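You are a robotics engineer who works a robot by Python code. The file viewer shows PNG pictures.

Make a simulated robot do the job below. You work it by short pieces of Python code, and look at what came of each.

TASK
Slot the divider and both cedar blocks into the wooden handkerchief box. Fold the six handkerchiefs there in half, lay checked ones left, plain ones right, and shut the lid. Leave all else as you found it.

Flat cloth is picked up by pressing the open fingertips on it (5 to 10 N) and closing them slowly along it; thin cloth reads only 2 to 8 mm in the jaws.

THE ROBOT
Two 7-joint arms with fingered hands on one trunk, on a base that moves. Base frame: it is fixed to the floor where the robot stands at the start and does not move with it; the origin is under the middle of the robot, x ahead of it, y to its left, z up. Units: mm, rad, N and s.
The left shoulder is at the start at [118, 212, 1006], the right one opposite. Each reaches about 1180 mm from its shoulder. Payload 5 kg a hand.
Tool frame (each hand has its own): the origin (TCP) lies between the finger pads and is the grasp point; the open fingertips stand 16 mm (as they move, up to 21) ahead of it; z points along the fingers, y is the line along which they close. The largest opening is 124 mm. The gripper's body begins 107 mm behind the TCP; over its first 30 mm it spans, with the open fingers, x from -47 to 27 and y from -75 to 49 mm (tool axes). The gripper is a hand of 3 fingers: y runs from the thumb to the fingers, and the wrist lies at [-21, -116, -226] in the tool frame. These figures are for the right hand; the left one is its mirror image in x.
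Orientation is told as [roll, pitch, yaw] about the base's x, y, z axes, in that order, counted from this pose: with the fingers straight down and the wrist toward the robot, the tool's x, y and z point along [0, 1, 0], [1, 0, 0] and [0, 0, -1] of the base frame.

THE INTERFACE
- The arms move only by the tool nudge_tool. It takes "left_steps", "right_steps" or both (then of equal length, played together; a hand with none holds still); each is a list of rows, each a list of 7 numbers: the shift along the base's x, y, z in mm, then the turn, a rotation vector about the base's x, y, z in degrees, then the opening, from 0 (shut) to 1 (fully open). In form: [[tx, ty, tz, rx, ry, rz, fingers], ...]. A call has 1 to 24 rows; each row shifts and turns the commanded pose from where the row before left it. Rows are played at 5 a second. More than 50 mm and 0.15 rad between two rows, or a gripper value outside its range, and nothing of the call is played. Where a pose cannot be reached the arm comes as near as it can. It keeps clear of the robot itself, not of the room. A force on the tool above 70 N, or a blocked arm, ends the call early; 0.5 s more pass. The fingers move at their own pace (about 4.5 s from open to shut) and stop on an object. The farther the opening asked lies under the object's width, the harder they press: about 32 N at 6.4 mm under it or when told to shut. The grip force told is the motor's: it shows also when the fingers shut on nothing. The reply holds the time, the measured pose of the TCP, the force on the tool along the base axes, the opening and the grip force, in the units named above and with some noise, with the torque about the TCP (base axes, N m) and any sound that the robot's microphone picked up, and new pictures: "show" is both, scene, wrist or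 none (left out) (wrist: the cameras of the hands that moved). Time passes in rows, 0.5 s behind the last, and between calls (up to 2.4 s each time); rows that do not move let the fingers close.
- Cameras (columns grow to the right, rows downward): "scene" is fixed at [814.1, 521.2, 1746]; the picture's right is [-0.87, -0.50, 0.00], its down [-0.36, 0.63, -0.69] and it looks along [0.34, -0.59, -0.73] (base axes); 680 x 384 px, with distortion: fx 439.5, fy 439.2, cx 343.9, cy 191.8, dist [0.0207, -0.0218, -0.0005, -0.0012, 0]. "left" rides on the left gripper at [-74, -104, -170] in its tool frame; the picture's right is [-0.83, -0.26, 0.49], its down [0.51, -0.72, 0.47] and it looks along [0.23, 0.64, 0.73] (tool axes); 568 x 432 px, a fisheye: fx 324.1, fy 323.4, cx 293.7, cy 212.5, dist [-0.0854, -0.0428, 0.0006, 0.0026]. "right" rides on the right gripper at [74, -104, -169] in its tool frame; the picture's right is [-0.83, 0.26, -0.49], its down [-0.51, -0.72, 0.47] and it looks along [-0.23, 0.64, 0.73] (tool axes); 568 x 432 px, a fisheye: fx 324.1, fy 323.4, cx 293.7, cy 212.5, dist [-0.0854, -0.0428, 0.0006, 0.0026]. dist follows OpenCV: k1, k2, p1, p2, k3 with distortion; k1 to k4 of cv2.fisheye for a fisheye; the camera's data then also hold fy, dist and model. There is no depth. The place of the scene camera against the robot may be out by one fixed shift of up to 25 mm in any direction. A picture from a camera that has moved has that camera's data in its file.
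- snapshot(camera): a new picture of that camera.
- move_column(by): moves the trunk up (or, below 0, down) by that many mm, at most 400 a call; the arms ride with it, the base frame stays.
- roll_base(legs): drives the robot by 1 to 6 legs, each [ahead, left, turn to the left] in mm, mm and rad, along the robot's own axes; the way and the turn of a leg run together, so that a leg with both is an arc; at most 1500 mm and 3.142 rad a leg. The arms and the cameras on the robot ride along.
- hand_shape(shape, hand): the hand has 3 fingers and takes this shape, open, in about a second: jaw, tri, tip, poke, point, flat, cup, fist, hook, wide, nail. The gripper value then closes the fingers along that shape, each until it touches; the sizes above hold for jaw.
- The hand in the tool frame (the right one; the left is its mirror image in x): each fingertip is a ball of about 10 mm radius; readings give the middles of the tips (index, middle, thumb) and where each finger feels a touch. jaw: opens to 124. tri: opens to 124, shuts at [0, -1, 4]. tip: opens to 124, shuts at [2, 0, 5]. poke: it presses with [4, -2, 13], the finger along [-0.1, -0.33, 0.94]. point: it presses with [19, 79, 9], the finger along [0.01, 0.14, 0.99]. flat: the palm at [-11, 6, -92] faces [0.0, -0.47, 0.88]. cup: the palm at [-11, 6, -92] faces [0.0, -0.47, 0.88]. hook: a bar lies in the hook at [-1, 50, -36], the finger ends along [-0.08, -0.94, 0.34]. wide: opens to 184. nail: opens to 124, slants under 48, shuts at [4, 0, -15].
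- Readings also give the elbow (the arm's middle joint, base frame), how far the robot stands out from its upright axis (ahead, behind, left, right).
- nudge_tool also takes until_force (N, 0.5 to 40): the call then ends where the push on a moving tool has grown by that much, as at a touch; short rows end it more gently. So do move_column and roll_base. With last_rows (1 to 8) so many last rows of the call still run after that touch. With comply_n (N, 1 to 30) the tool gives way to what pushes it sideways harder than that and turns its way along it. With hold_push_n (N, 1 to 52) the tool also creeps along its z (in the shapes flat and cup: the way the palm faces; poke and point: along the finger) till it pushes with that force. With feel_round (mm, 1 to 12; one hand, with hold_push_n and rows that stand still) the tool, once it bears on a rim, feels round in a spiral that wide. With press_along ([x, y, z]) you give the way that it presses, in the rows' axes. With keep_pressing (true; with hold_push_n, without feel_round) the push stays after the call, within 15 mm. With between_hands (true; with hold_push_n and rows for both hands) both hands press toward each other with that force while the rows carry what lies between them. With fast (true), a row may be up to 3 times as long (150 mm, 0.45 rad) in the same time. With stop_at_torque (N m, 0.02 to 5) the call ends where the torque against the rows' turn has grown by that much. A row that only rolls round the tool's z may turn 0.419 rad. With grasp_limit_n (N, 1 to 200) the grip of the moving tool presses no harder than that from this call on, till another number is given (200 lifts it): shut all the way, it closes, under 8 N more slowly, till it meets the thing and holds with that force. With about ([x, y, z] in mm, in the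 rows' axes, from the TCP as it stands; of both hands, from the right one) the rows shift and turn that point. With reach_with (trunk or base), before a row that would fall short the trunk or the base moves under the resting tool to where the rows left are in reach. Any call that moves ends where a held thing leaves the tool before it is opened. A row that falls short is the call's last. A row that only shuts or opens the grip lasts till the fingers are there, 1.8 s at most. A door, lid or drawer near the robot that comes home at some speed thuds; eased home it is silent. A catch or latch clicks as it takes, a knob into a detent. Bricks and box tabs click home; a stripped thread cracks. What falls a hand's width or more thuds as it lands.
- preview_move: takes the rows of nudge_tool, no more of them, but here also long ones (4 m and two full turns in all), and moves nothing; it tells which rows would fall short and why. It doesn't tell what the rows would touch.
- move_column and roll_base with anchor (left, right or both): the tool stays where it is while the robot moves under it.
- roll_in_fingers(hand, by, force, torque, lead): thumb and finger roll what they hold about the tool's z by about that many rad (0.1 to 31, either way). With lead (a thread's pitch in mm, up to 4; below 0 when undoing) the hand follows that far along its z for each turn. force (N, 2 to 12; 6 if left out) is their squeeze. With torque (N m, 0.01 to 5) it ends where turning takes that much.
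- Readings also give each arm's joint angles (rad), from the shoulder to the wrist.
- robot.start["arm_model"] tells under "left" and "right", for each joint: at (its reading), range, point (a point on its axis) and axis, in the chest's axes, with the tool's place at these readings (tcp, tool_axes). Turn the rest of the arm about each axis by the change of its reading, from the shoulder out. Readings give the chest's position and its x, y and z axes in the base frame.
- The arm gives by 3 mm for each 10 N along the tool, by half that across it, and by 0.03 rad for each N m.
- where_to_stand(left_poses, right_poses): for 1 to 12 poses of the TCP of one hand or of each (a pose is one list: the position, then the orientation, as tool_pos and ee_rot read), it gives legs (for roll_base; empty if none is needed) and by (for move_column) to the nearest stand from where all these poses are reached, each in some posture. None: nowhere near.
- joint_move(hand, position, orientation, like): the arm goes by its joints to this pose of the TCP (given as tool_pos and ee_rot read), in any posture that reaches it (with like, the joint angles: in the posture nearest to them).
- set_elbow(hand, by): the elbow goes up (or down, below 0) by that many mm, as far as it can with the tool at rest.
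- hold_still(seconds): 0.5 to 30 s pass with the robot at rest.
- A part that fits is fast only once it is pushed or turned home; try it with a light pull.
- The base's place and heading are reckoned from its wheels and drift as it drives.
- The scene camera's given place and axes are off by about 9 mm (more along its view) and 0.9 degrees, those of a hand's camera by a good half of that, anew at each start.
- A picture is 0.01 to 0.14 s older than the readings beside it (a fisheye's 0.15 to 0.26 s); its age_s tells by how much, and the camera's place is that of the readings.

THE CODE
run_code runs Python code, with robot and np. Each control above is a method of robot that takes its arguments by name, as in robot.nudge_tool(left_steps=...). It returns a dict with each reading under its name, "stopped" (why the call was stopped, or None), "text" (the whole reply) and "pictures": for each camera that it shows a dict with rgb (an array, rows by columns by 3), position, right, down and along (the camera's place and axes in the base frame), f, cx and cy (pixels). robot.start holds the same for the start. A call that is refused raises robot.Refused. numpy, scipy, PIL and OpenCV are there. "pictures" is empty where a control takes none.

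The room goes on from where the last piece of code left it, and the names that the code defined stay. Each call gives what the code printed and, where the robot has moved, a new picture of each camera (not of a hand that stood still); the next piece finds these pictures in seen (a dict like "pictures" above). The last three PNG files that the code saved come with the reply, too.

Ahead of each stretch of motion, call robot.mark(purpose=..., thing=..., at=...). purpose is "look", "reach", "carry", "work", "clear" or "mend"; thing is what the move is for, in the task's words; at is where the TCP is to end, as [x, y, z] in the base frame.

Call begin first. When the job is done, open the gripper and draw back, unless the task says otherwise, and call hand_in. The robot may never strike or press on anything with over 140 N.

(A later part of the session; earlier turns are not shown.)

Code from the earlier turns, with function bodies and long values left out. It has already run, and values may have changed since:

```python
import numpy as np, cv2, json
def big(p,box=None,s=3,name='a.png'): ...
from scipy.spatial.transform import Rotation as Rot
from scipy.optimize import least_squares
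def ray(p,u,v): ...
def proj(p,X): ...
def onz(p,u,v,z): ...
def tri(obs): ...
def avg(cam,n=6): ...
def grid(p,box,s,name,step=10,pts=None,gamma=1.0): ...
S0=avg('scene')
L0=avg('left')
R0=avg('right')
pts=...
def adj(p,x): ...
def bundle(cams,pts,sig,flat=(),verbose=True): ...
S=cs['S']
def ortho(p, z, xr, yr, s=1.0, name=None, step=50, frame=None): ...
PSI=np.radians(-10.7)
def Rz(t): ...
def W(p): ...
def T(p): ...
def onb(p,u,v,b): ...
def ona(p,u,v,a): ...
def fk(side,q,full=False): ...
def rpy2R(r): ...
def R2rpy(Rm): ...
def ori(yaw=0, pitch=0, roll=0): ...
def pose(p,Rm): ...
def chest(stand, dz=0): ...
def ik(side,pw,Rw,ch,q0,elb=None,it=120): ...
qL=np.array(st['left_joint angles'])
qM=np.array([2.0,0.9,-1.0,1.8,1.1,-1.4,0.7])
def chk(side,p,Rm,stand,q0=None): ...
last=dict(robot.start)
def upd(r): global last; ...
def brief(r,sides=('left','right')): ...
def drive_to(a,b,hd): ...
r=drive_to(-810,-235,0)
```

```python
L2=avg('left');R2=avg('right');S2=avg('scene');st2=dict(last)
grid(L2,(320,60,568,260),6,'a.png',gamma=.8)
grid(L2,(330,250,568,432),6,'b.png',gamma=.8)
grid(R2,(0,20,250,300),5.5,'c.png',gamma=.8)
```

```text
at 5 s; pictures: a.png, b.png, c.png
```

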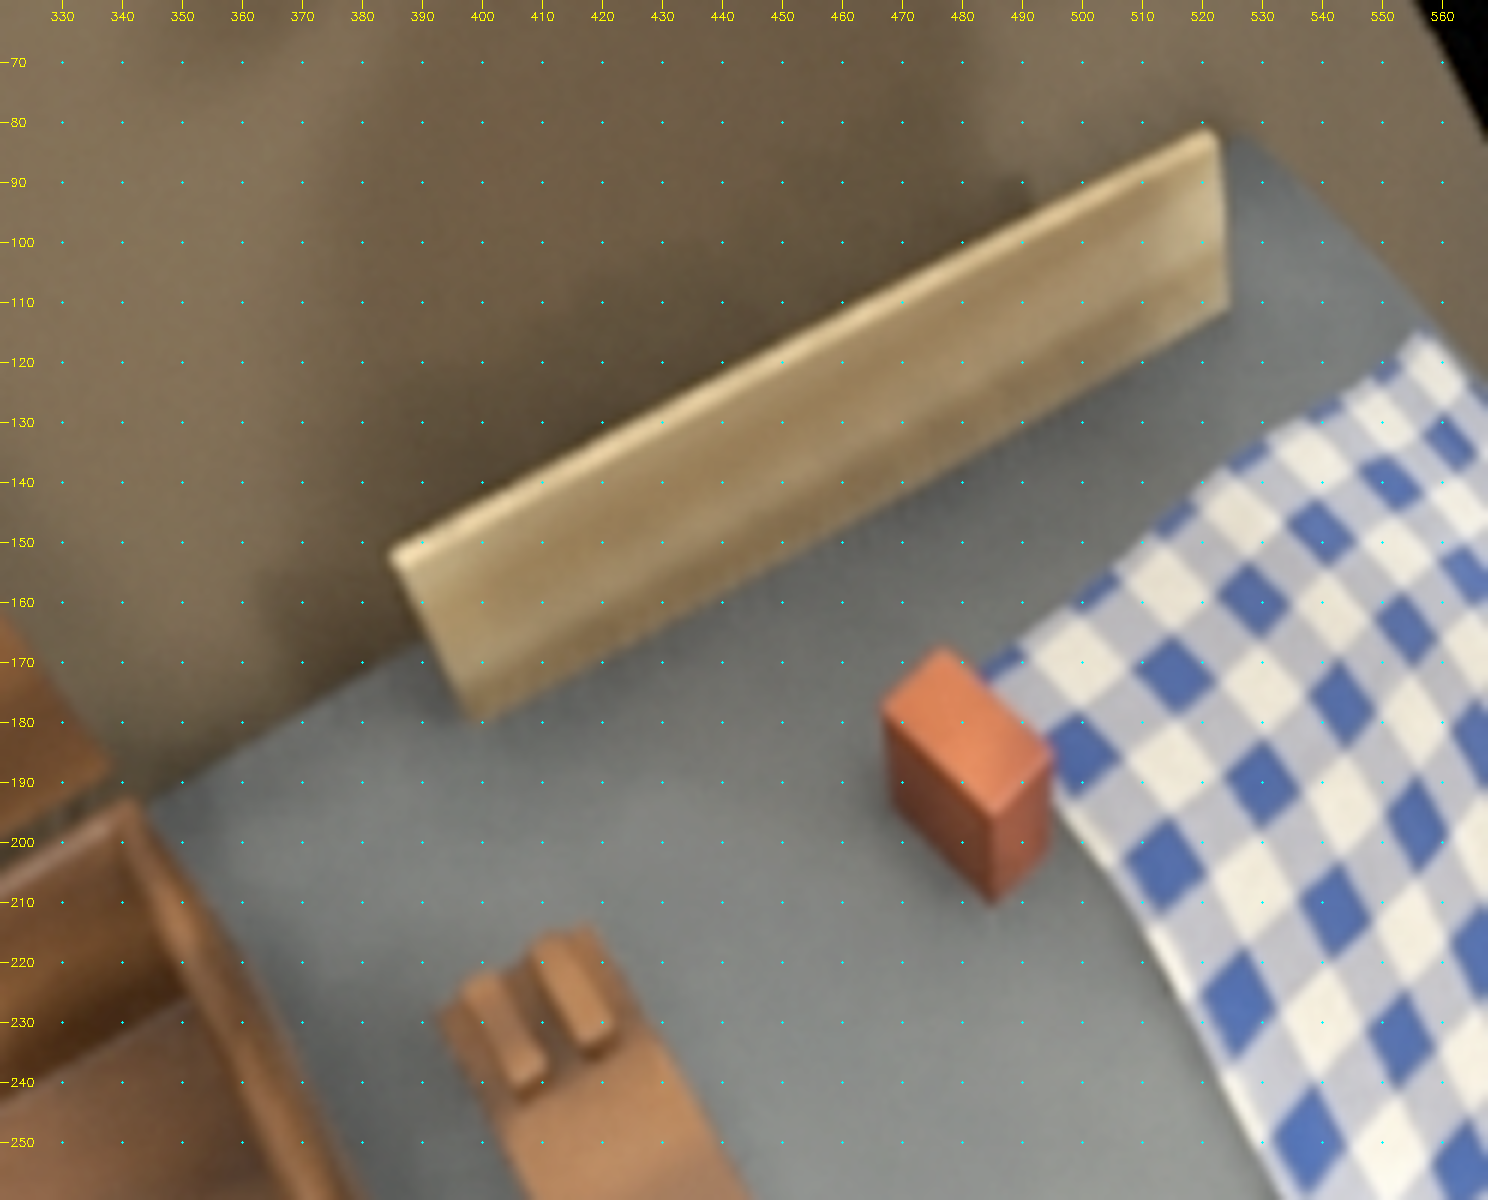

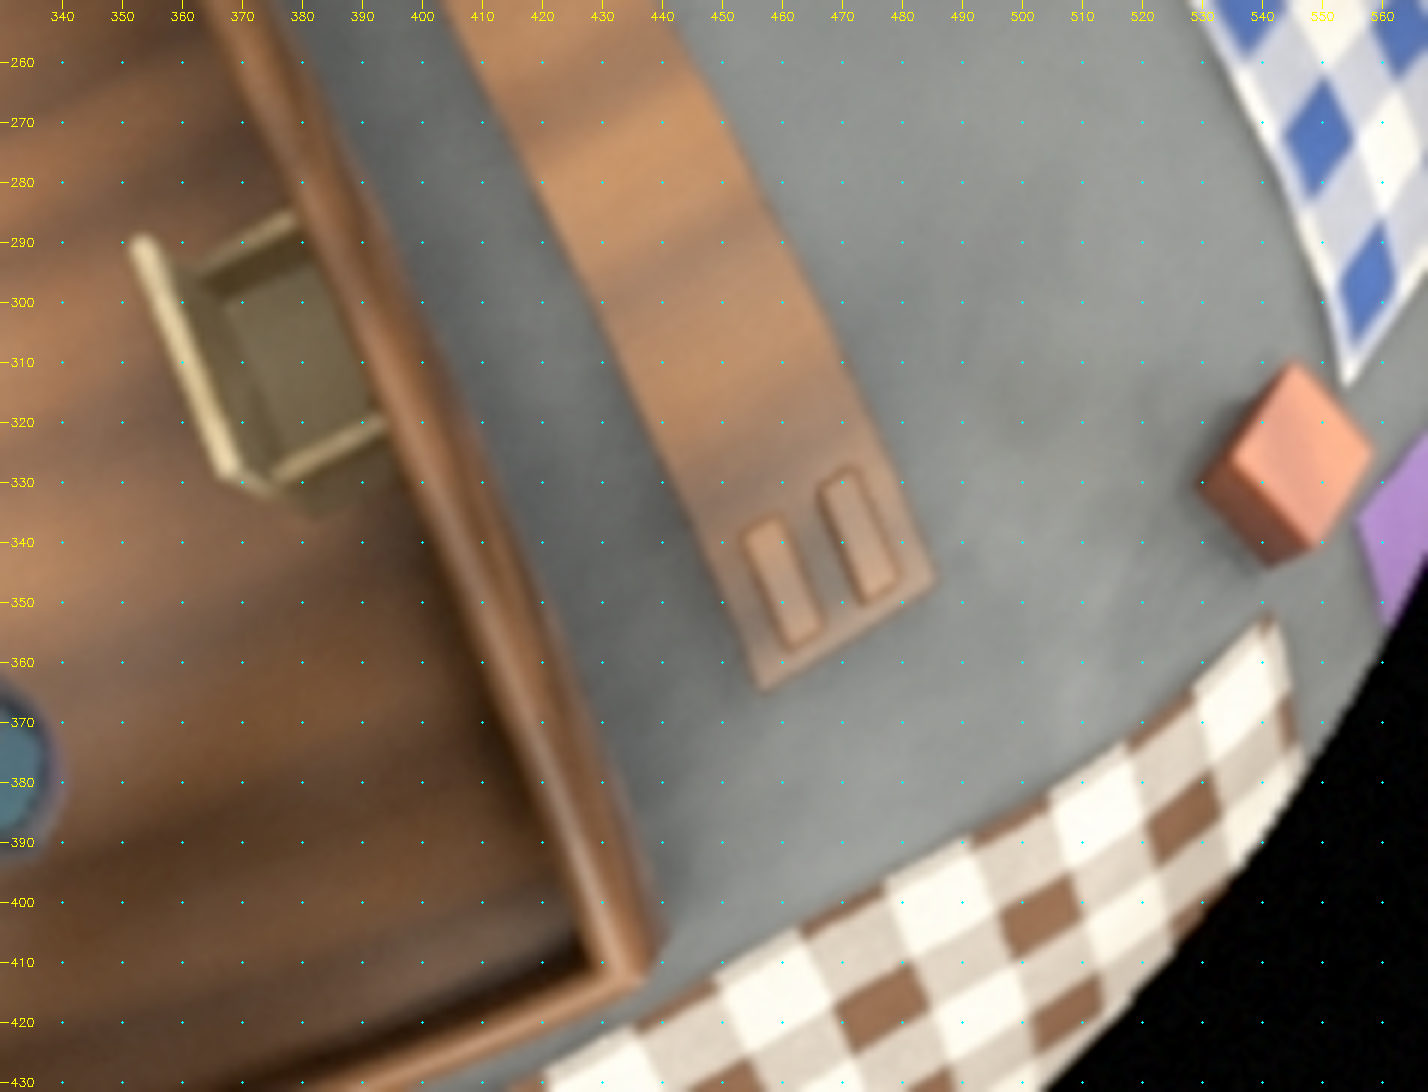

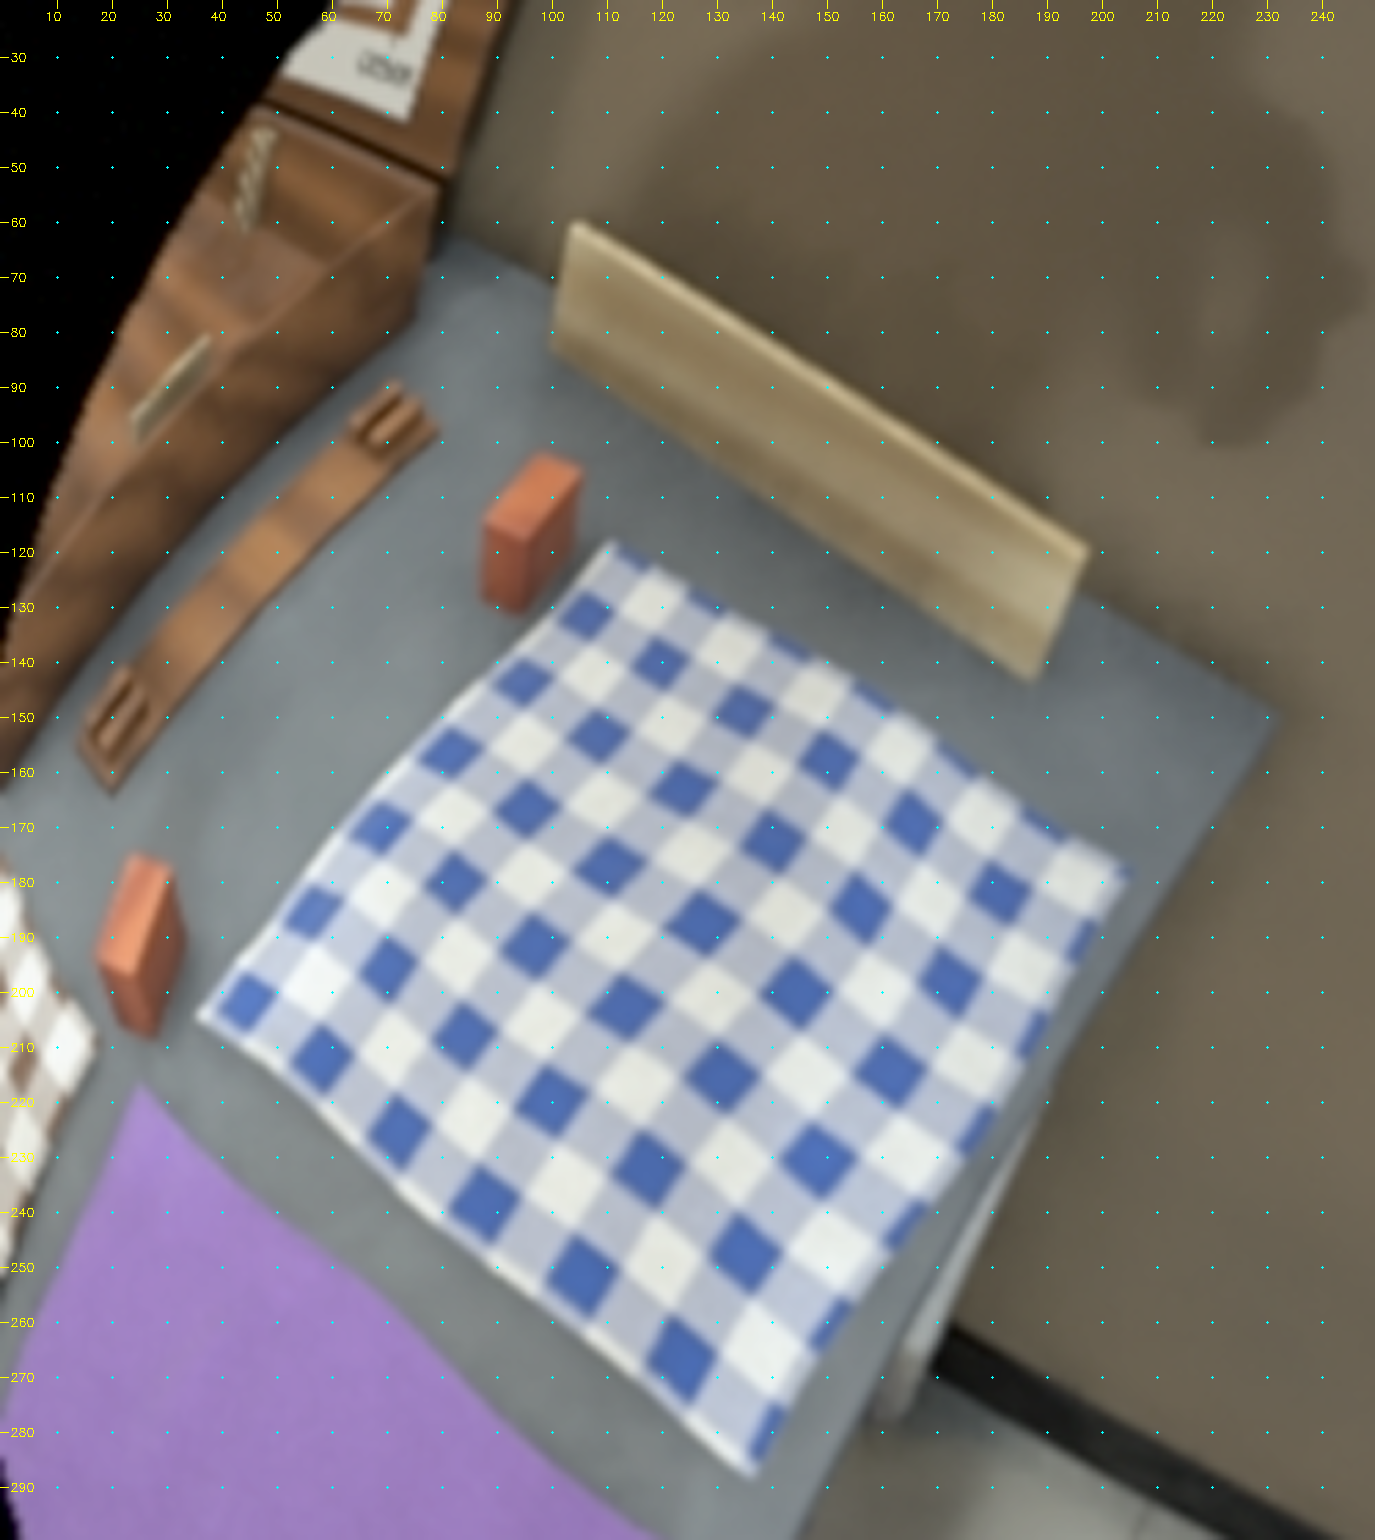

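```python
views={'S':(S0,'scene',None),'L':(L0,'left',0),'R':(R0,'right',0),'L2':(L2,'left',1),'R2':(R2,'right',1)}
def addobs(v,d):
    for n,uv in d.items(): pts.setdefault(n,{})[v]=uv
addobs('L2',dict(div_tl=(384.8,152.3),div_tr=(521.5,81.5),div_br=(524.7,111),div_bl=(399.3,180.8),bl_nl=(554,314.5),pu_fl=(555.3,336),br_fr=(541.5,352),box_frt=(437.5,413.5),rack=(486,346),pkR_far=(353,289.8),box_brt=(342,192.3),bl_fr=(556,114),
  bA_fl=(466.5,177.3),bA_fr=(477,167.3),bA_nr=(495.5,185),bA_nl=(485,195.3),bA_bnl=(485.2,211),bB_fl=(534.7,325.7),bB_fr=(545.5,309.5),bB_nr=(558.8,325),bB_nl=(548.8,341),rack_nl=(456.5,365),rack_fl=(392.3,229)))
addobs('R2',dict(div_tl=(103.7,60),div_tr=(197.5,119.5),div_br=(187.3,143.7),div_bl=(99.5,83),bl_nl=(35,204.3),pu_fl=(25,216),bl_nr=(136.3,288.5),bl_fr=(206,177.5),rack=(20,164.3),box_brt=(80,53),lab_br=(74,41.7),
  bA_fl=(97.7,102),bA_fr=(105.7,104.8),bA_nr=(95,117.5),bA_nl=(87.3,114),bB_fl=(23.8,174.7),bB_fr=(30.7,177),bB_nr=(23.5,197),bB_nl=(17,194),rack_nl=(13.5,155)))
addobs('S',dict(box_brt=(269,160),bl_fr=(376,114),box_flt=(227.7,325),box_blt=(145.3,248),bA_fl=(322.5,149),bA_fr=(327,144.5),bA_nr=(337.5,149.5),bA_nl=(333.5,153.5),bA_bnl=(333.5,163.5),bB_fl=(377.5,188),bB_fr=(380,182.5),bB_nr=(393.7,185),bB_nl=(391.5,190.8)))
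addobs('L',dict(bB_fl=(416.5,30.5),bB_fr=(424,25.5),bB_nr=(439.5,32),bB_nl=(432,36.5),rack_nl=(369,61.5),box_blt=(180,79.5)))
pts.pop('box_flt');pts.pop('rack_fl');pts.pop('tab_nr')
def camadj(p,mount,own=np.zeros(6),drift=np.zeros(3)):
    A=np.stack([p['right'],p['down'],p['along']],1);U,_,Vt=np.linalg.svd(A);A=U@Vt
    pos=p['position']+A@mount[:3]+own[:3];A=Rot.from_rotvec(own[3:]).as_matrix()@A@Rot.from_rotvec(mount[3:]).as_matrix()
    D=Rz(drift[2]);c=np.array([500.,0,0]);pos=D@(pos-c)+c+[drift[0],drift[1],0];A=D@A
    q=dict(p);q.update(position=pos,right=A[:,0],down=A[:,1],along=A[:,2]);return q
def bundle2(cur,flat,verbose=True,show=None):
    global MT,CV,XX,DR
    vn=list(views);pn=[n for n in pts if len(pts[n])>1];stn=sorted({v[2] for v in views.values() if v[2] is not None and v[2]!=cur})
    X0=np.array([tri([(views[c][0],*uv) for c,uv in pts[n].items()])[0] for n in pn])
    n0=18;n1=n0+6*len(vn);n2=n1+3*len(stn)
    sc=np.r_[1,1,1,[np.pi/180]*3]
    def unpack(x):
        mt={k:x[6*i:6*i+6]*sc for i,k in enumerate(('scene','left','right'))}
        dr={s:x[n1+3*i:n1+3*i+3]*[1,1,np.pi/180] for i,s in enumerate(stn)}
        cv={v:camadj(views[v][0],mt[views[v][1]],x[n0+6*i:n0+6*i+6]*sc,dr.get(views[v][2],np.zeros(3))) for i,v in enumerate(vn)}
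        return mt,dr,cv,x[n2:-1].reshape(-1,3)
    idx={v:[j for j,n in enumerate(pn) if v in pts[n]] for v in vn};uvs={v:np.array([pts[pn[j]][v] for j in idx[v]]) for v in vn}
    fl=[j for j,n in enumerate(pn) if n in flat]
    def res(x):
        mt,dr,cv,Xs=unpack(x)
        r=[x[:6]/[16,16,16,.7,.7,.7],x[6:18]/np.tile([3,3,3,.35,.35,.35],2),x[n0:n1]/np.tile([2,2,2,.2,.2,.2],len(vn)),x[n1:n2]/np.tile([12,12,1.],len(stn))]
        for v in vn: r.append(((proj(cv[v],Xs[idx[v]])-uvs[v])/.5).ravel())
        r.append((Xs[fl,2]-x[-1])/1.)
        return np.concatenate(r)
    s=least_squares(res,np.r_[np.zeros(n2),X0.ravel(),796],loss='soft_l1',f_scale=2)
    MT,DR,CV,Xs=unpack(s.x);XX=dict(zip(pn,Xs))
    if verbose:
        for k in MT: print(k,MT[k][:3],np.degrees(MT[k][3:]).round(2).tolist())
        for k in DR: print('drift',k,DR[k][:2],round(np.degrees(DR[k][2]),2))
        for i,v in enumerate(vn): print(v,s.x[n0+6*i:n0+6*i+6].round(2).tolist())
        for n in pn:
            if show is None or any(n.startswith(a) for a in show): print(n,T(XX[n]),{c:round(float(np.linalg.norm(proj(CV[c],XX[n])[0]-uv)),1) for c,uv in pts[n].items()})
        print('z',s.x[-1])
flat=[n for n in pts if n[:3] in('br_','pu_','bl_','ye_')]
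bundle2(1,flat)
```

```text
scene [14.7 21.2  7.9] [-0.69, -0.4, 0.38]
left [-0.2  3.1 -1.4] [0.12, -0.02, 0.16]
right [ 2.5 -2.3  1.9] [-0.24, 0.01, 0.3]
drift 0 [ 2.8 -1. ] 0.08
S [-0.24, -0.0, -0.28, 0.07, -0.01, -0.0]
L [-1.1, 0.14, -0.2, 0.04, 0.05, 0.01]
R [1.19, -0.17, -0.44, 0.01, 0.04, -0.1]
L2 [-0.12, 0.45, 0.12, -0.03, -0.07, -0.06]
R2 [0.28, -0.42, 0.81, 0.02, -0.0, -0.01]
br_fl [-174.5 -101.9  796.8] {'S': 0.1, 'L': 0.2, 'R': 0.4}
br_nl [-424.9  -95.7  796.8] {'S': 0.3, 'L': 0.1, 'R': 0.3}
br_nr [-426.4 -345.2  797.2] {'S': 0.5, 'L': 0.1, 'R': 0.2}
br_fr [-178.5 -349.2  796.6] {'S': 0.0, 'L': 0.6, 'R': 0.2, 'L2': 0.5}
pu_fl [-175.3 -378.5  797.1] {'S': 0.2, 'L': 0.6, 'R': 0.1, 'L2': 0.4, 'R2': 0.4}
pu_nl [-427.5 -376.3  796.2] {'S': 0.3, 'L': 0.3, 'R': 0.4}
pu_nr [-426.6 -624.3  796.7] {'S': 0.2, 'R': 0.1}
pu_fr [-176.5 -627.4  796.8] {'S': 0.1, 'R': 0.1}
bl_nr [-144.1 -633.4  796.3] {'S': 0.2, 'L': 0.1, 'R': 0.5, 'R2': 0.2}
bl_nl [-142.1 -385.1  796.5] {'L': 0.1, 'R': 0.4, 'L2': 0.2, 'R2': 0.3}
ye_fr [-181.1  -75.5  796.2] {'S': 0.3, 'L': 0.2, 'R': 0.1}
ye_nr [-430.8  -60.8  796.2] {'S': 0.1, 'L': 0.0, 'R': 0.2}
box_frb [-153.8 -196.8  796. ] {'S': 0.1, 'L': 0.2, 'R': 0.4}
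box_frt [-152.7 -198.5  870.9] {'S': 0.8, 'L': 0.2, 'R': 0.5, 'L2': 0.1}
div_bl [ 176.3 -280.   795.7] {'S': 0.4, 'L': 0.4, 'R': 0.2, 'L2': 0.3, 'R2': 0.2}
div_tl [ 179.6 -278.2  863.7] {'S': 0.3, 'R': 0.1, 'L2': 0.2, 'R2': 0.5}
div_tr [ 161.1 -565.8  862.4] {'S': 0.1, 'R': 0.2, 'L2': 0.1, 'R2': 0.2}
div_br [ 157.1 -565.6  794.8] {'S': 0.3, 'R': 0.4, 'L2': 0.2, 'R2': 0.1}
rack [-108.3 -275.6  795.5] {'S': 0.2, 'L': 0.5, 'R': 0.2, 'L2': 0.4, 'R2': 0.4}
lab_bl [159.4 148.7 894.2] {'S': 0.0, 'L': 0.0}
lab_br [ 160.3 -151.   891.6] {'S': 0.5, 'L': 0.6, 'R2': 0.2}
rib_bl [143.9   7.  867.5] {'S': 0.2, 'L': 0.2}
rib_br [144.6  -7.8 866.5] {'S': 0.1, 'L': 0.1}
rib_fl [-139.     6.1  868. ] {'S': 0.7, 'L': 0.5}
rib_fr [-139.    -7.5  867.7] {'S': 0.2, 'L': 0.2}
pkR_far [  25.5 -162.7  868. ] {'S': 0.2, 'L': 0.1, 'L2': 0.1}
pkL_far [ 24.7 161.3 868.2] {'S': 0.2, 'L': 0.2}
box_brt [ 153.7 -199.8  870. ] {'L2': 0.3, 'R2': 1.1, 'S': 0.5}
bl_fr [ 107.4 -637.5  796.5] {'L2': 0.3, 'R2': 0.2, 'S': 0.5}
bA_fl [  93.4 -357.2  835.8] {'L2': 0.0, 'R2': 0.2, 'S': 0.2}
bA_fr [  96.5 -379.7  837. ] {'L2': 0.1, 'R2': 0.1, 'S': 0.2}
bA_nr [  58.4 -385.3  836.1] {'L2': 0.3, 'R2': 0.3, 'S': 0.2}
bA_nl [  55.2 -363.1  836.1] {'L2': 0.2, 'R2': 0.3, 'S': 0.1}
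bA_bnl [  55.2 -363.4  794.6] {'L2': 0.2, 'S': 0.4}
bB_fl [-129.9 -338.1  834.7] {'L2': 0.0, 'R2': 0.1, 'S': 0.2, 'L': 0.1}
bB_fr [-122.7 -359.5  836.1] {'L2': 0.4, 'R2': 0.2, 'S': 0.5, 'L': 0.3}
bB_nr [-159.6 -373.2  835.9] {'L2': 0.3, 'R2': 0.3, 'S': 0.5, 'L': 0.8}
bB_nl [-166.8 -351.9  835.4] {'L2': 0.1, 'R2': 0.3, 'S': 0.5, 'L': 0.5}
rack_nl [-108.4 -232.5  795.1] {'L2': 0.0, 'R2': 0.1, 'L': 0.1}
box_blt [150.8 197.6 870.5] {'S': 0.2, 'L': 0.2}
z 796.6158059520919
at 5 s; pictures: none, as the robot has not moved
```

```python
S=CV['S']
def ch_now(): return np.array(last['chest axes']).T,np.array(last['chest position'])
def cam_fix(p,name): return camadj(p,MT[name])
print('wall floor',T(onz(CV['R2'],170,270,0)),T(onz(CV['R2'],225,298,0)),'table back',T(onz(CV['R2'],233,149,795)),T(onz(CV['R2'],85,63,795)),T(onz(CV['L2'],345,193,795)))
def jpath(side,q0,q1,n=8):
    Cm,Cp=ch_now()
    for s in np.linspace(0,1,n):
        q=q0+(q1-q0)*s;tcp,ax,Pj,Aj=fk(side,q,True)
        print(T(Cm@tcp+Cp).round(),'elb',T(Cm@Pj[3]+Cp).round(),'wr',T(Cm@Pj[5]+Cp).round(),'z',((Cm@ax)[:,2]).round(2).tolist())
p1=[20,-500,1010];R1m=ori(-4,15)
q1,e,Pj=ik('right',W(p1),R1m,ch_now(),[1.7,1.0,-0.9,1.9,0.8,-1.4,0.9]);print(q1.round(2).tolist(),e,Pj[3])
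jpath('right',np.array(last['right_joint angles']),q1)
```

```text
wall floor [ 212.4 -647.2    0. ] [ 225.3 -909.5    0. ] table back [ 210.4 -650.2  795. ] [ 211.2 -170.5  795. ] [ 211.  -195.9  795. ]
[1.82, 0.94, -0.87, 1.95, 0.78, -1.45, 0.87] 0.1699204664725561 [-419.7 -807.3 1009.6]
[-166. -750. 1102.] elb [-684. -907. 1200.] wr [-281. -774. 1328.] z [-0.0, 0.01, -1.0]
[-163. -775. 1061.] elb [-685. -916. 1143.] wr [-282. -797. 1285.] z [0.02, 0.04, -1.0]
[-147. -775. 1021.] elb [-669. -917. 1090.] wr [-270. -797. 1242.] z [0.04, 0.07, -1.0]
[-119. -752.  988.] elb [-636. -909. 1044.] wr [-247. -775. 1207.] z [0.06, 0.09, -0.99]
[ -84. -709.  969.] elb [-591. -894. 1011.] wr [-217. -732. 1184.] z [0.09, 0.08, -0.99]
[ -45. -649.  966.] elb [-536. -872.  993.] wr [-187. -670. 1176.] z [0.12, 0.06, -0.99]
[  -9. -578.  980.] elb [-477. -843.  992.] wr [-163. -594. 1182.] z [0.18, 0.01, -0.98]
[  20. -500. 1010.] elb [-420. -807. 1010.] wr [-151. -509. 1198.] z [0.25, -0.07, -0.97]
at 5 s; pictures: none, as the robot has not moved
```

```python
CMD={}
def meas(side): return np.array(last[side+'_tool_pos'],float),rpy2R(last[side+'_ee_rot'])
def sync(side,g=None):
    p,Rm=meas(side);CMD[side]=[p,Rm,CMD[side][2] if (g is None and side in CMD) else (1. if g is None else g)]
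sync('left');sync('right')
from scipy.spatial.transform import Slerp
from scipy.interpolate import PchipInterpolator
def plan(ways,step=40.,rstep=.12,n=None,smooth=True):
    """ways: {side:[(pT,R,g),...]} equal numbers of waypoints; None keeps the last value. Gives rows for each side."""
    sides=list(ways);K=len(ways[sides[0]]);full={}
    for s in sides:
        cur=list(CMD[s]);Lw=[cur]
        for w in ways[s]:
            cur=[cur[0] if w[0] is None else W(w[0]),cur[1] if w[1] is None else w[1],cur[2] if w[2] is None else w[2]];Lw.append(cur)
        full[s]=Lw
    steps=np.broadcast_to(step,(K,));ns=[]
    for k in range(K):
        m=1
        for s in sides:
            a,b=full[s][k],full[s][k+1]
            m=max(m,np.linalg.norm(b[0]-a[0])/steps[k],np.linalg.norm(Rot.from_matrix(b[1]@a[1].T).as_rotvec())/rstep)
        ns.append(int(np.ceil(m-1e-6)) if (n is None or n[k] is None) else max(n[k],int(np.ceil(m-1e-6)) if n[k]<0 else 1))
    tk=np.r_[0,np.cumsum(ns)];tt=np.arange(tk[-1]+1);rows={};ends={}
    for s in sides:
        Lw=full[s];Pk=np.array([w[0] for w in Lw])
        Pp=PchipInterpolator(tk,Pk)(tt) if (smooth and K>1) else np.stack([np.interp(tt,tk,Pk[:,i]) for i in range(3)],1)
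        Rr=Slerp(tk,Rot.from_matrix([w[1] for w in Lw]))(tt)
        rr=[]
        for i in range(1,len(tt)):
            k=np.searchsorted(tk,i)
            rr.append([float(v) for v in np.r_[Pp[i]-Pp[i-1],np.degrees((Rr[i]*Rr[i-1].inv()).as_rotvec()),Lw[k][2]]])
        rows[s]=rr;ends[s]=Lw[-1]
    mx=max(np.linalg.norm(r[:3]) for s in sides for r in rows[s])
    if mx>49.5: return plan(ways,np.array(step)*49/mx*.97,rstep,None if n is None else [None if v is None else v+1 for v in n],smooth)
    return rows,ends
def prev(ways,**kw):
    rows,ends=plan(ways,**kw);N=len(next(iter(rows.values())));k=int(np.ceil(N/24))
    def merge(rr):
        out=[]
        for i in range(0,N,k):
            c=rr[i:i+k];Rm=Rot.identity()
            for r in c: Rm=Rot.from_rotvec(np.radians(r[3:6]))*Rm
            out.append([float(v) for v in np.r_[np.sum([r[:3] for r in c],0),np.degrees(Rm.as_rotvec()),c[-1][6]]])
        return out
    r=robot.preview_move(**{s+'_steps':merge(rows[s]) for s in rows});print(N,'rows;',r['text']);return r
def go(ways,step=40.,rstep=.12,n=None,smooth=True,quiet=False,**kw):
    rows,ends=plan(ways,step,rstep,n,smooth);N=len(next(iter(rows.values())));k=int(np.ceil(N/24));cut=np.linspace(0,N,k+1).round().astype(int)
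    for i in range(k):
        r=upd(robot.nudge_tool(**{s+'_steps':rows[s][cut[i]:cut[i+1]] for s in rows},**kw))
        if r['stopped'] or 'short' in r['text']: 
            for s in rows: sync(s,rows[s][cut[i+1]-1][6])
            brief(r,list(rows));return r
    for s in rows:
        CMD[s]=list(ends[s])
        if 'hold_push_n' in kw or 'comply_n' in kw: sync(s)
    if not quiet: brief(r,list(rows))
    return r
def mark(p,t,at): robot.mark(purpose=p,thing=t,at=[float(v) for v in W(at)])
G=lambda mm:mm/124.
mark('reach','divider',[170,-422,850])
r=upd(robot.joint_move(hand='right',position=[float(v) for v in W(p1)],orientation=[float(v) for v in R2rpy(R1m)],like=[float(v) for v in q1]));brief(r,['right']);sync('right')
r=go({'right':[([135,-422,925],ori(-3.7,22),G(24))]},step=14)
print(r['right_fingertips'])
```

```text
t 9.6 stopped: None
  r T [  20.4 -499.4 1010.1] rpy [ -0.1 -14.9  -4.2] F [ 0.1 -0.1  0. ] open 123.7 grip 0.1 elb [-426. -818. 1039.] q [1.92, 0.98, -1.0, 1.95, 0.82, -1.4, 0.92]
t 12.5 stopped: None
  r T [ 134.7 -422.8  925.3] rpy [ -0.1 -22.1  -3.7] F [ 0.  -0.2 -0.1] open 24.6 grip 0.1 elb [-358. -739.  983.] q [1.83, 0.75, -1.08, 1.71, 0.5, -1.21, 0.99]
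   | right joints allow a turn about the tool's z of: [2.269, -3.665]
[[8.1, 20.7, 4.8], [-14.7, 22.1, 4.8], [0.2, -24.0, 3.2]]
at 13 s; pictures: scene, right
```

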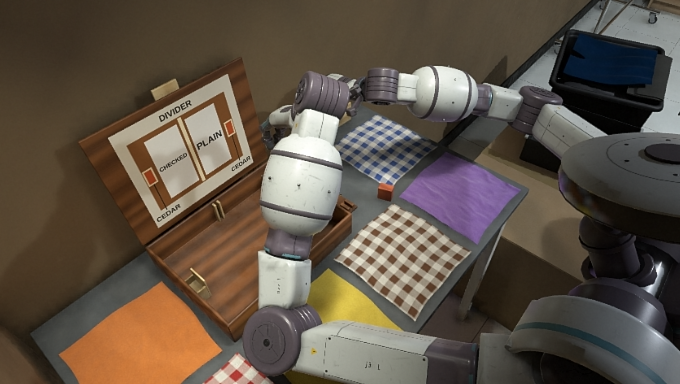

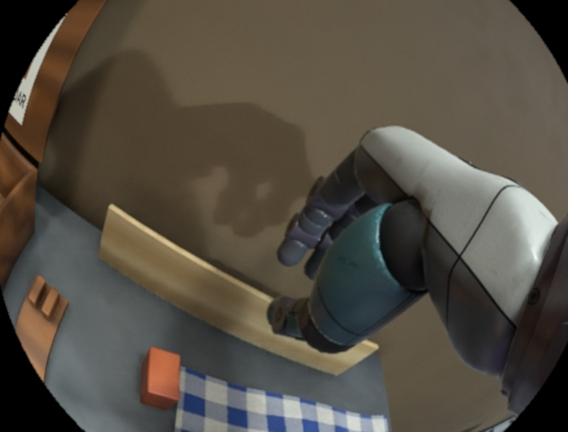

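```python
L3=avg('left');R3=avg('right');st3=dict(last)
def toolpts(side,P,s=None):
    s=s or last;p=np.array(s[side+'_tool_pos']);Rm=rpy2R(s[side+'_ee_rot']);return np.array(P,float)@Rm.T+p
tips=toolpts('right',last['right_fingertips'])
l3=cam_fix(L3,'left');r3=cam_fix(R3,'right')
dv=[XX[n] for n in('div_tl','div_tr','div_bl','div_br')]
grid(L3,(330,20,568,230),6,'a.png',gamma=.6,pts=proj(l3,np.r_[tips,dv]))
grid(R3,(80,150,400,400),4.5,'b.png',gamma=.6,pts=proj(r3,np.r_[tips,dv]))
```

```text
at 13 s; pictures: a.png, b.png
```

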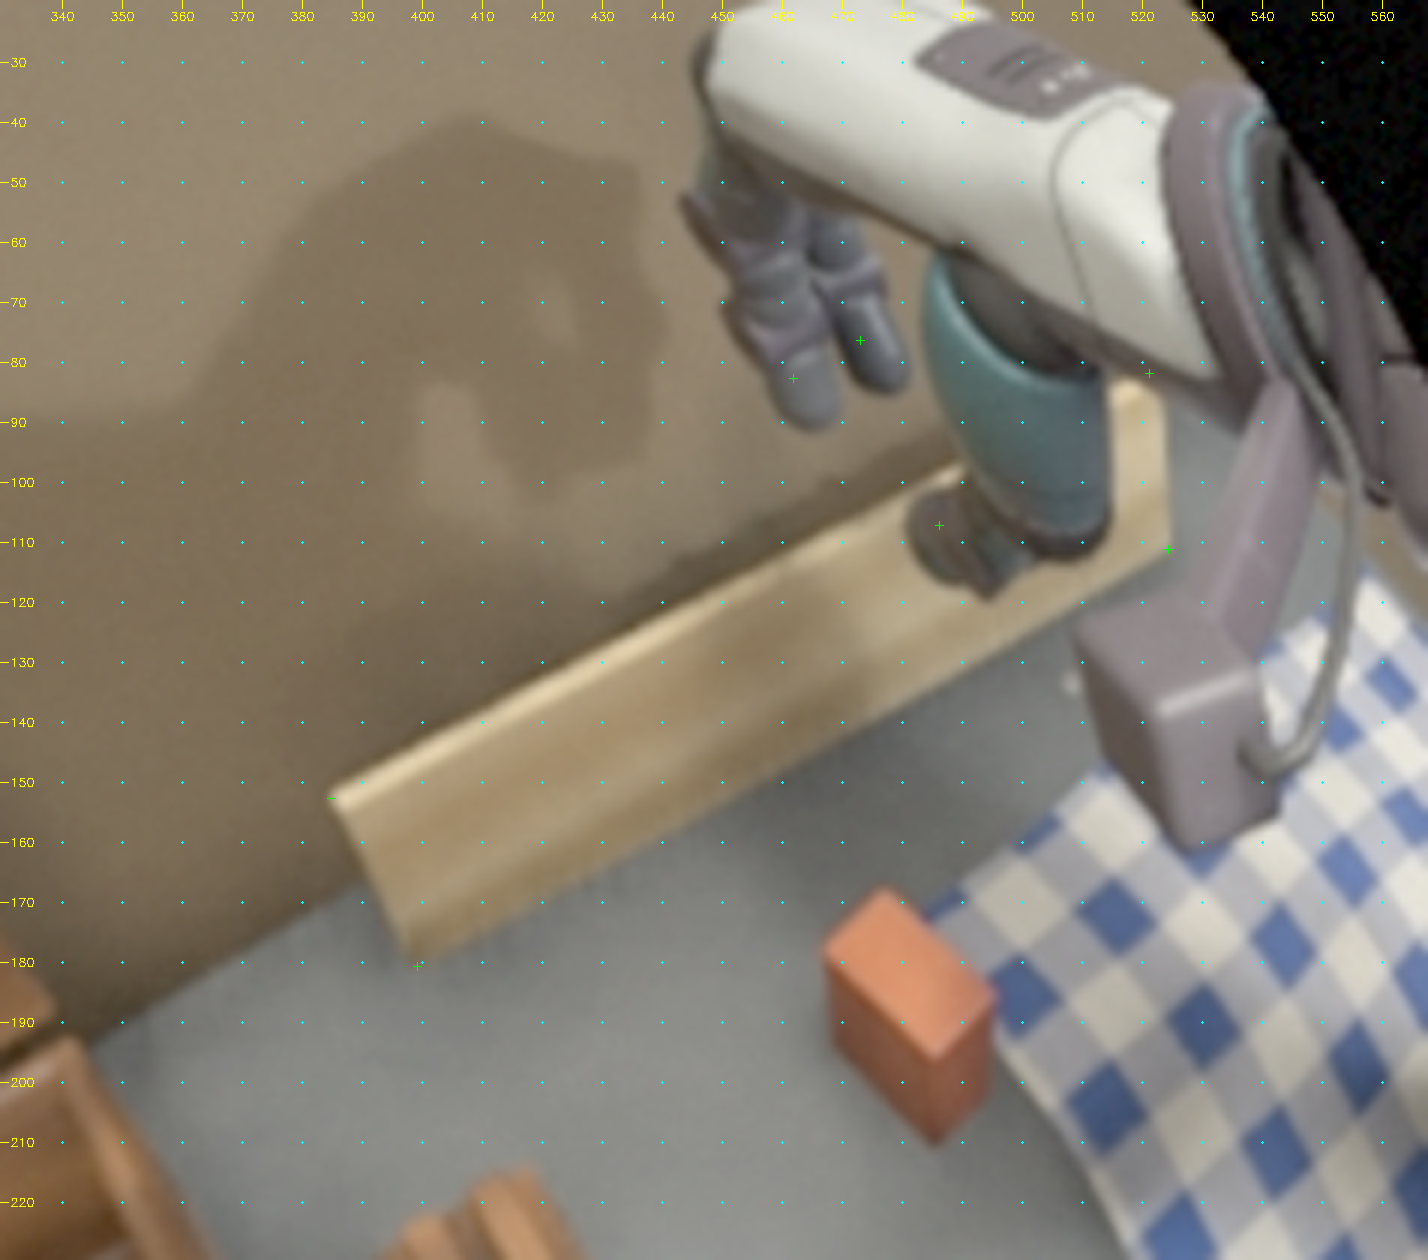

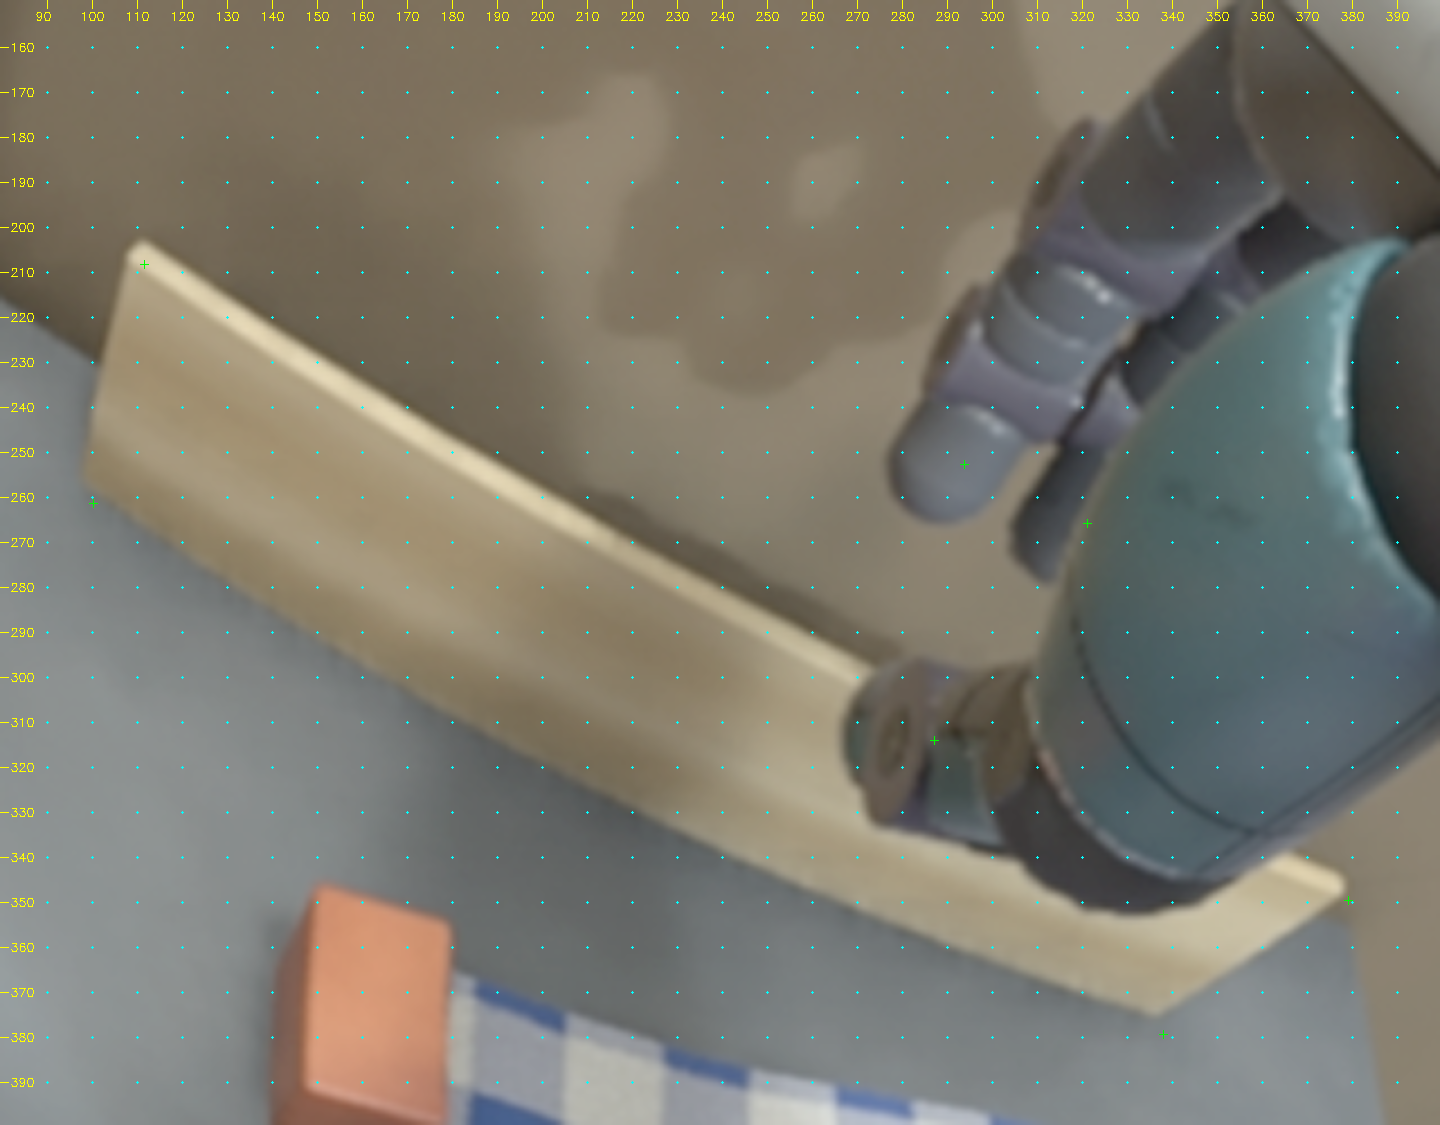

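```python
views['R3']=(R3,'right',1)
addobs('R3',dict(div_tl=(109.5,204.5),div_tr=(378,345.5),div_br=(336.3,375),div_bl=(97.7,256.3),bA_fl=(150,345.7),bA_fr=(180,354.5),bA_nl=(147,391.5)))
bundle2(1,flat,show=['div','bA'])
def intool(side,P,s=None):
    s=s or last;p=np.array(s[side+'_tool_pos']);Rm=rpy2R(s[side+'_ee_rot']);return (np.array(P,float)-p)@Rm
r3=cam_fix(R3,'right');l3=CV['L2']
for n,a,b in [('pip',(443,52),(321,176)),('dip',(450,71),(296,213)),('idx tip',(464,85.5),(289.5,252.5)),('mid tip',(476,80),(315,268))]:
    x,e=tri([(l3,*a),(CV['R3'],*b)]);print(n,intool('right',x),T(x),e)
def onplane(p,u,v,P0,nrm):
    o,d=ray(p,u,v);return o+d*((P0-o)@nrm)/(d@nrm)
p,Rm=meas('right')
for n,uv,x in [('pip',(321,176),18),('dip',(296,213),18),('tip',(289.5,252.5),8),('mcp',(355,152),22)]:
    print(n,intool('right',onplane(r3,*uv,p+Rm[:,0]*x,Rm[:,0])))
# divider as seen from the right hand's own frame
for n,z in(('div_tl',863),('div_tr',863),('div_bl',795),('div_br',795)): print(n,T(onz(r3,*pts[n]['R3'],z)))
```

```text
scene [16.5 21.7  4.3] [-0.69, -0.53, 0.32]
left [-0.6  3.6 -1.7] [0.13, -0.12, 0.1]
right [ 2.7 -1.7  1.9] [-0.26, 0.06, 0.32]
drift 0 [ 1.8 -1.5] 0.18
S [-0.28, 0.02, -0.24, 0.07, -0.02, 0.01]
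L [-1.1, -0.12, -0.42, 0.04, 0.06, -0.03]
R [1.16, 0.07, -0.1, 0.03, 0.01, -0.05]
L2 [-0.16, 0.92, 0.46, -0.02, -0.11, -0.0]
R2 [0.65, 0.11, 1.52, 0.03, -0.09, 0.11]
R3 [-0.25, -1.02, -1.16, 0.05, 0.1, -0.2]
div_bl [ 177.7 -277.9  795.9] {'S': 0.3, 'L': 0.4, 'R': 0.1, 'L2': 0.4, 'R2': 0.4, 'R3': 0.4}
div_tl [ 181.2 -276.7  862.8] {'S': 0.4, 'R': 0.2, 'L2': 0.5, 'R2': 0.3, 'R3': 0.3}
div_tr [ 162.7 -564.9  862.5] {'S': 0.1, 'R': 0.2, 'L2': 0.0, 'R2': 0.1, 'R3': 0.1}
div_br [ 159.6 -564.6  794.2] {'S': 0.3, 'R': 0.4, 'L2': 0.4, 'R2': 0.2, 'R3': 0.3}
bA_fl [  94.5 -355.6  835.8] {'L2': 0.1, 'R2': 0.2, 'S': 0.2, 'R3': 0.1}
bA_fr [  98.  -378.7  836.8] {'L2': 0.3, 'R2': 0.1, 'S': 0.2, 'R3': 0.2}
bA_nr [  59.4 -384.1  836. ] {'L2': 0.3, 'R2': 0.3, 'S': 0.2}
bA_nl [  55.5 -361.8  836.3] {'L2': 0.6, 'R2': 0.2, 'S': 0.1, 'R3': 0.3}
bA_bnl [  56.3 -362.1  794.3] {'L2': 0.2, 'S': 0.4}
z 796.1643897760925
pip [ 21.9  48.5 -39.4] [ 166.2 -402.9  980. ] [0.6, 0.6]
dip [ 19.9  36.5 -10.1] [ 166.  -404.9  948.4] [0.7, 0.7]
idx tip [ 8.9 18.   7.3] [ 154.7 -415.2  925.3] [0.5, 0.5]
mid tip [-13.7  17.5   7.6] [ 152.9 -437.8  924.9] [0.2, 0.2]
pip [ 18.   64.5 -28.1]
dip [18.  45.5 -2.8]
tip [ 8.  23.3 11.9]
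mcp [ 22.   40.9 -76.6]
div_tl [ 182.5 -274.8  863. ]
div_tr [ 165.1 -564.8  863. ]
div_bl [ 180.2 -275.3  795. ]
div_br [ 162.  -563.7  795. ]
at 13 s; pictures: none, as the robot has not moved
```

```python
r=go({'right':[([166,-421,888],None,None),([172,-421,866],None,None),([172,-421,843],None,None)]},step=[16,10,8],until_force=8)
if not r['stopped']:
    r=go({'right':[(None,None,0)]},n=[3]);print(r['right_fingertips'])
```

```text
t 16.6 stopped: None
  r T [ 172.2 -421.7  843. ] rpy [  0.  -22.1  -3.8] F [0.3 0.1 0. ] open 24.6 grip 0.0 elb [-353. -718.  951.] q [1.77, 0.7, -1.13, 1.58, 0.42, -1.08, 1.01]
   | right joints allow a turn about the tool's z of: [2.443, -3.316]
t 18.5 stopped: None
  r T [ 172.  -421.4  842.5] rpy [  0.  -22.1  -3.8] F [ 0.1 -0.2  0.2] open 1.3 grip 31.9 elb [-353. -718.  951.] q [1.77, 0.7, -1.13, 1.58, 0.42, -1.08, 1.01]
   | left_mean force: [0.11, -0.05, 0.0]
   | right_mean force: [0.05, -0.07, 0.13]
   | right_touch: [[5.4, -0.8, 4.1], [-14.6, 0.7, 2.8], [0.1, -5.9, 3.1]]
   | right joints allow a turn about the tool's z of: [2.443, -3.316]
[[6.3, 6.5, 4.1], [-14.6, 7.7, 4.9], [-0.2, -12.8, 3.4]]
at 18 s; pictures: scene, right
```

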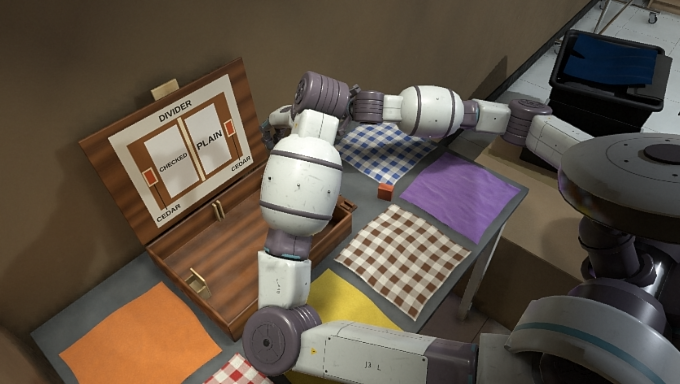

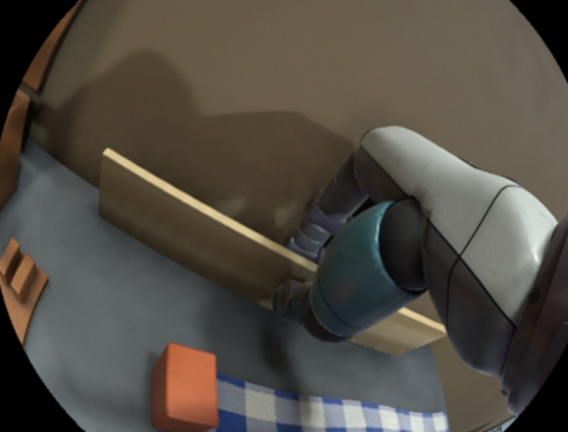

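```python
mark('carry','divider',[0,0,850])
r=go({'right':[([168,-421,875],None,0),([120,-425,945],ori(0,10),0)]},step=[12,25])
L4=avg('left');R4=avg('right');st4=dict(last)
print(r['right_fingertips'],r.get('right_touch'))
grid(L4,(300,20,568,260),5.5,'a.png',gamma=.7)
grid(R4,(70,120,470,380),3.8,'b.png',gamma=.7)
```

```text
t 20.4 stopped: None
  r T [ 120.5 -425.4  944. ] rpy [  0.  -10.1   0.4] F [ 0.2  0.  -0.8] open 1.2 grip 31.8 elb [-346. -733. 1015.] q [1.92, 0.74, -1.08, 1.63, 0.8, -1.3, 0.8]
   | right_touch: [[6.5, -0.1, 4.1], [-15.0, -0.4, 2.5], [0.6, -5.8, 3.5]]
   | right joints allow a turn about the tool's z of: [2.618, -3.316]
[[6.3, 6.5, 4.1], [-14.6, 7.7, 4.9], [-0.2, -12.8, 3.4]] [[6.5, -0.1, 4.1], [-15.0, -0.4, 2.5], [0.6, -5.8, 3.5]]
at 20 s; pictures: scene, right, a.png, b.png
```

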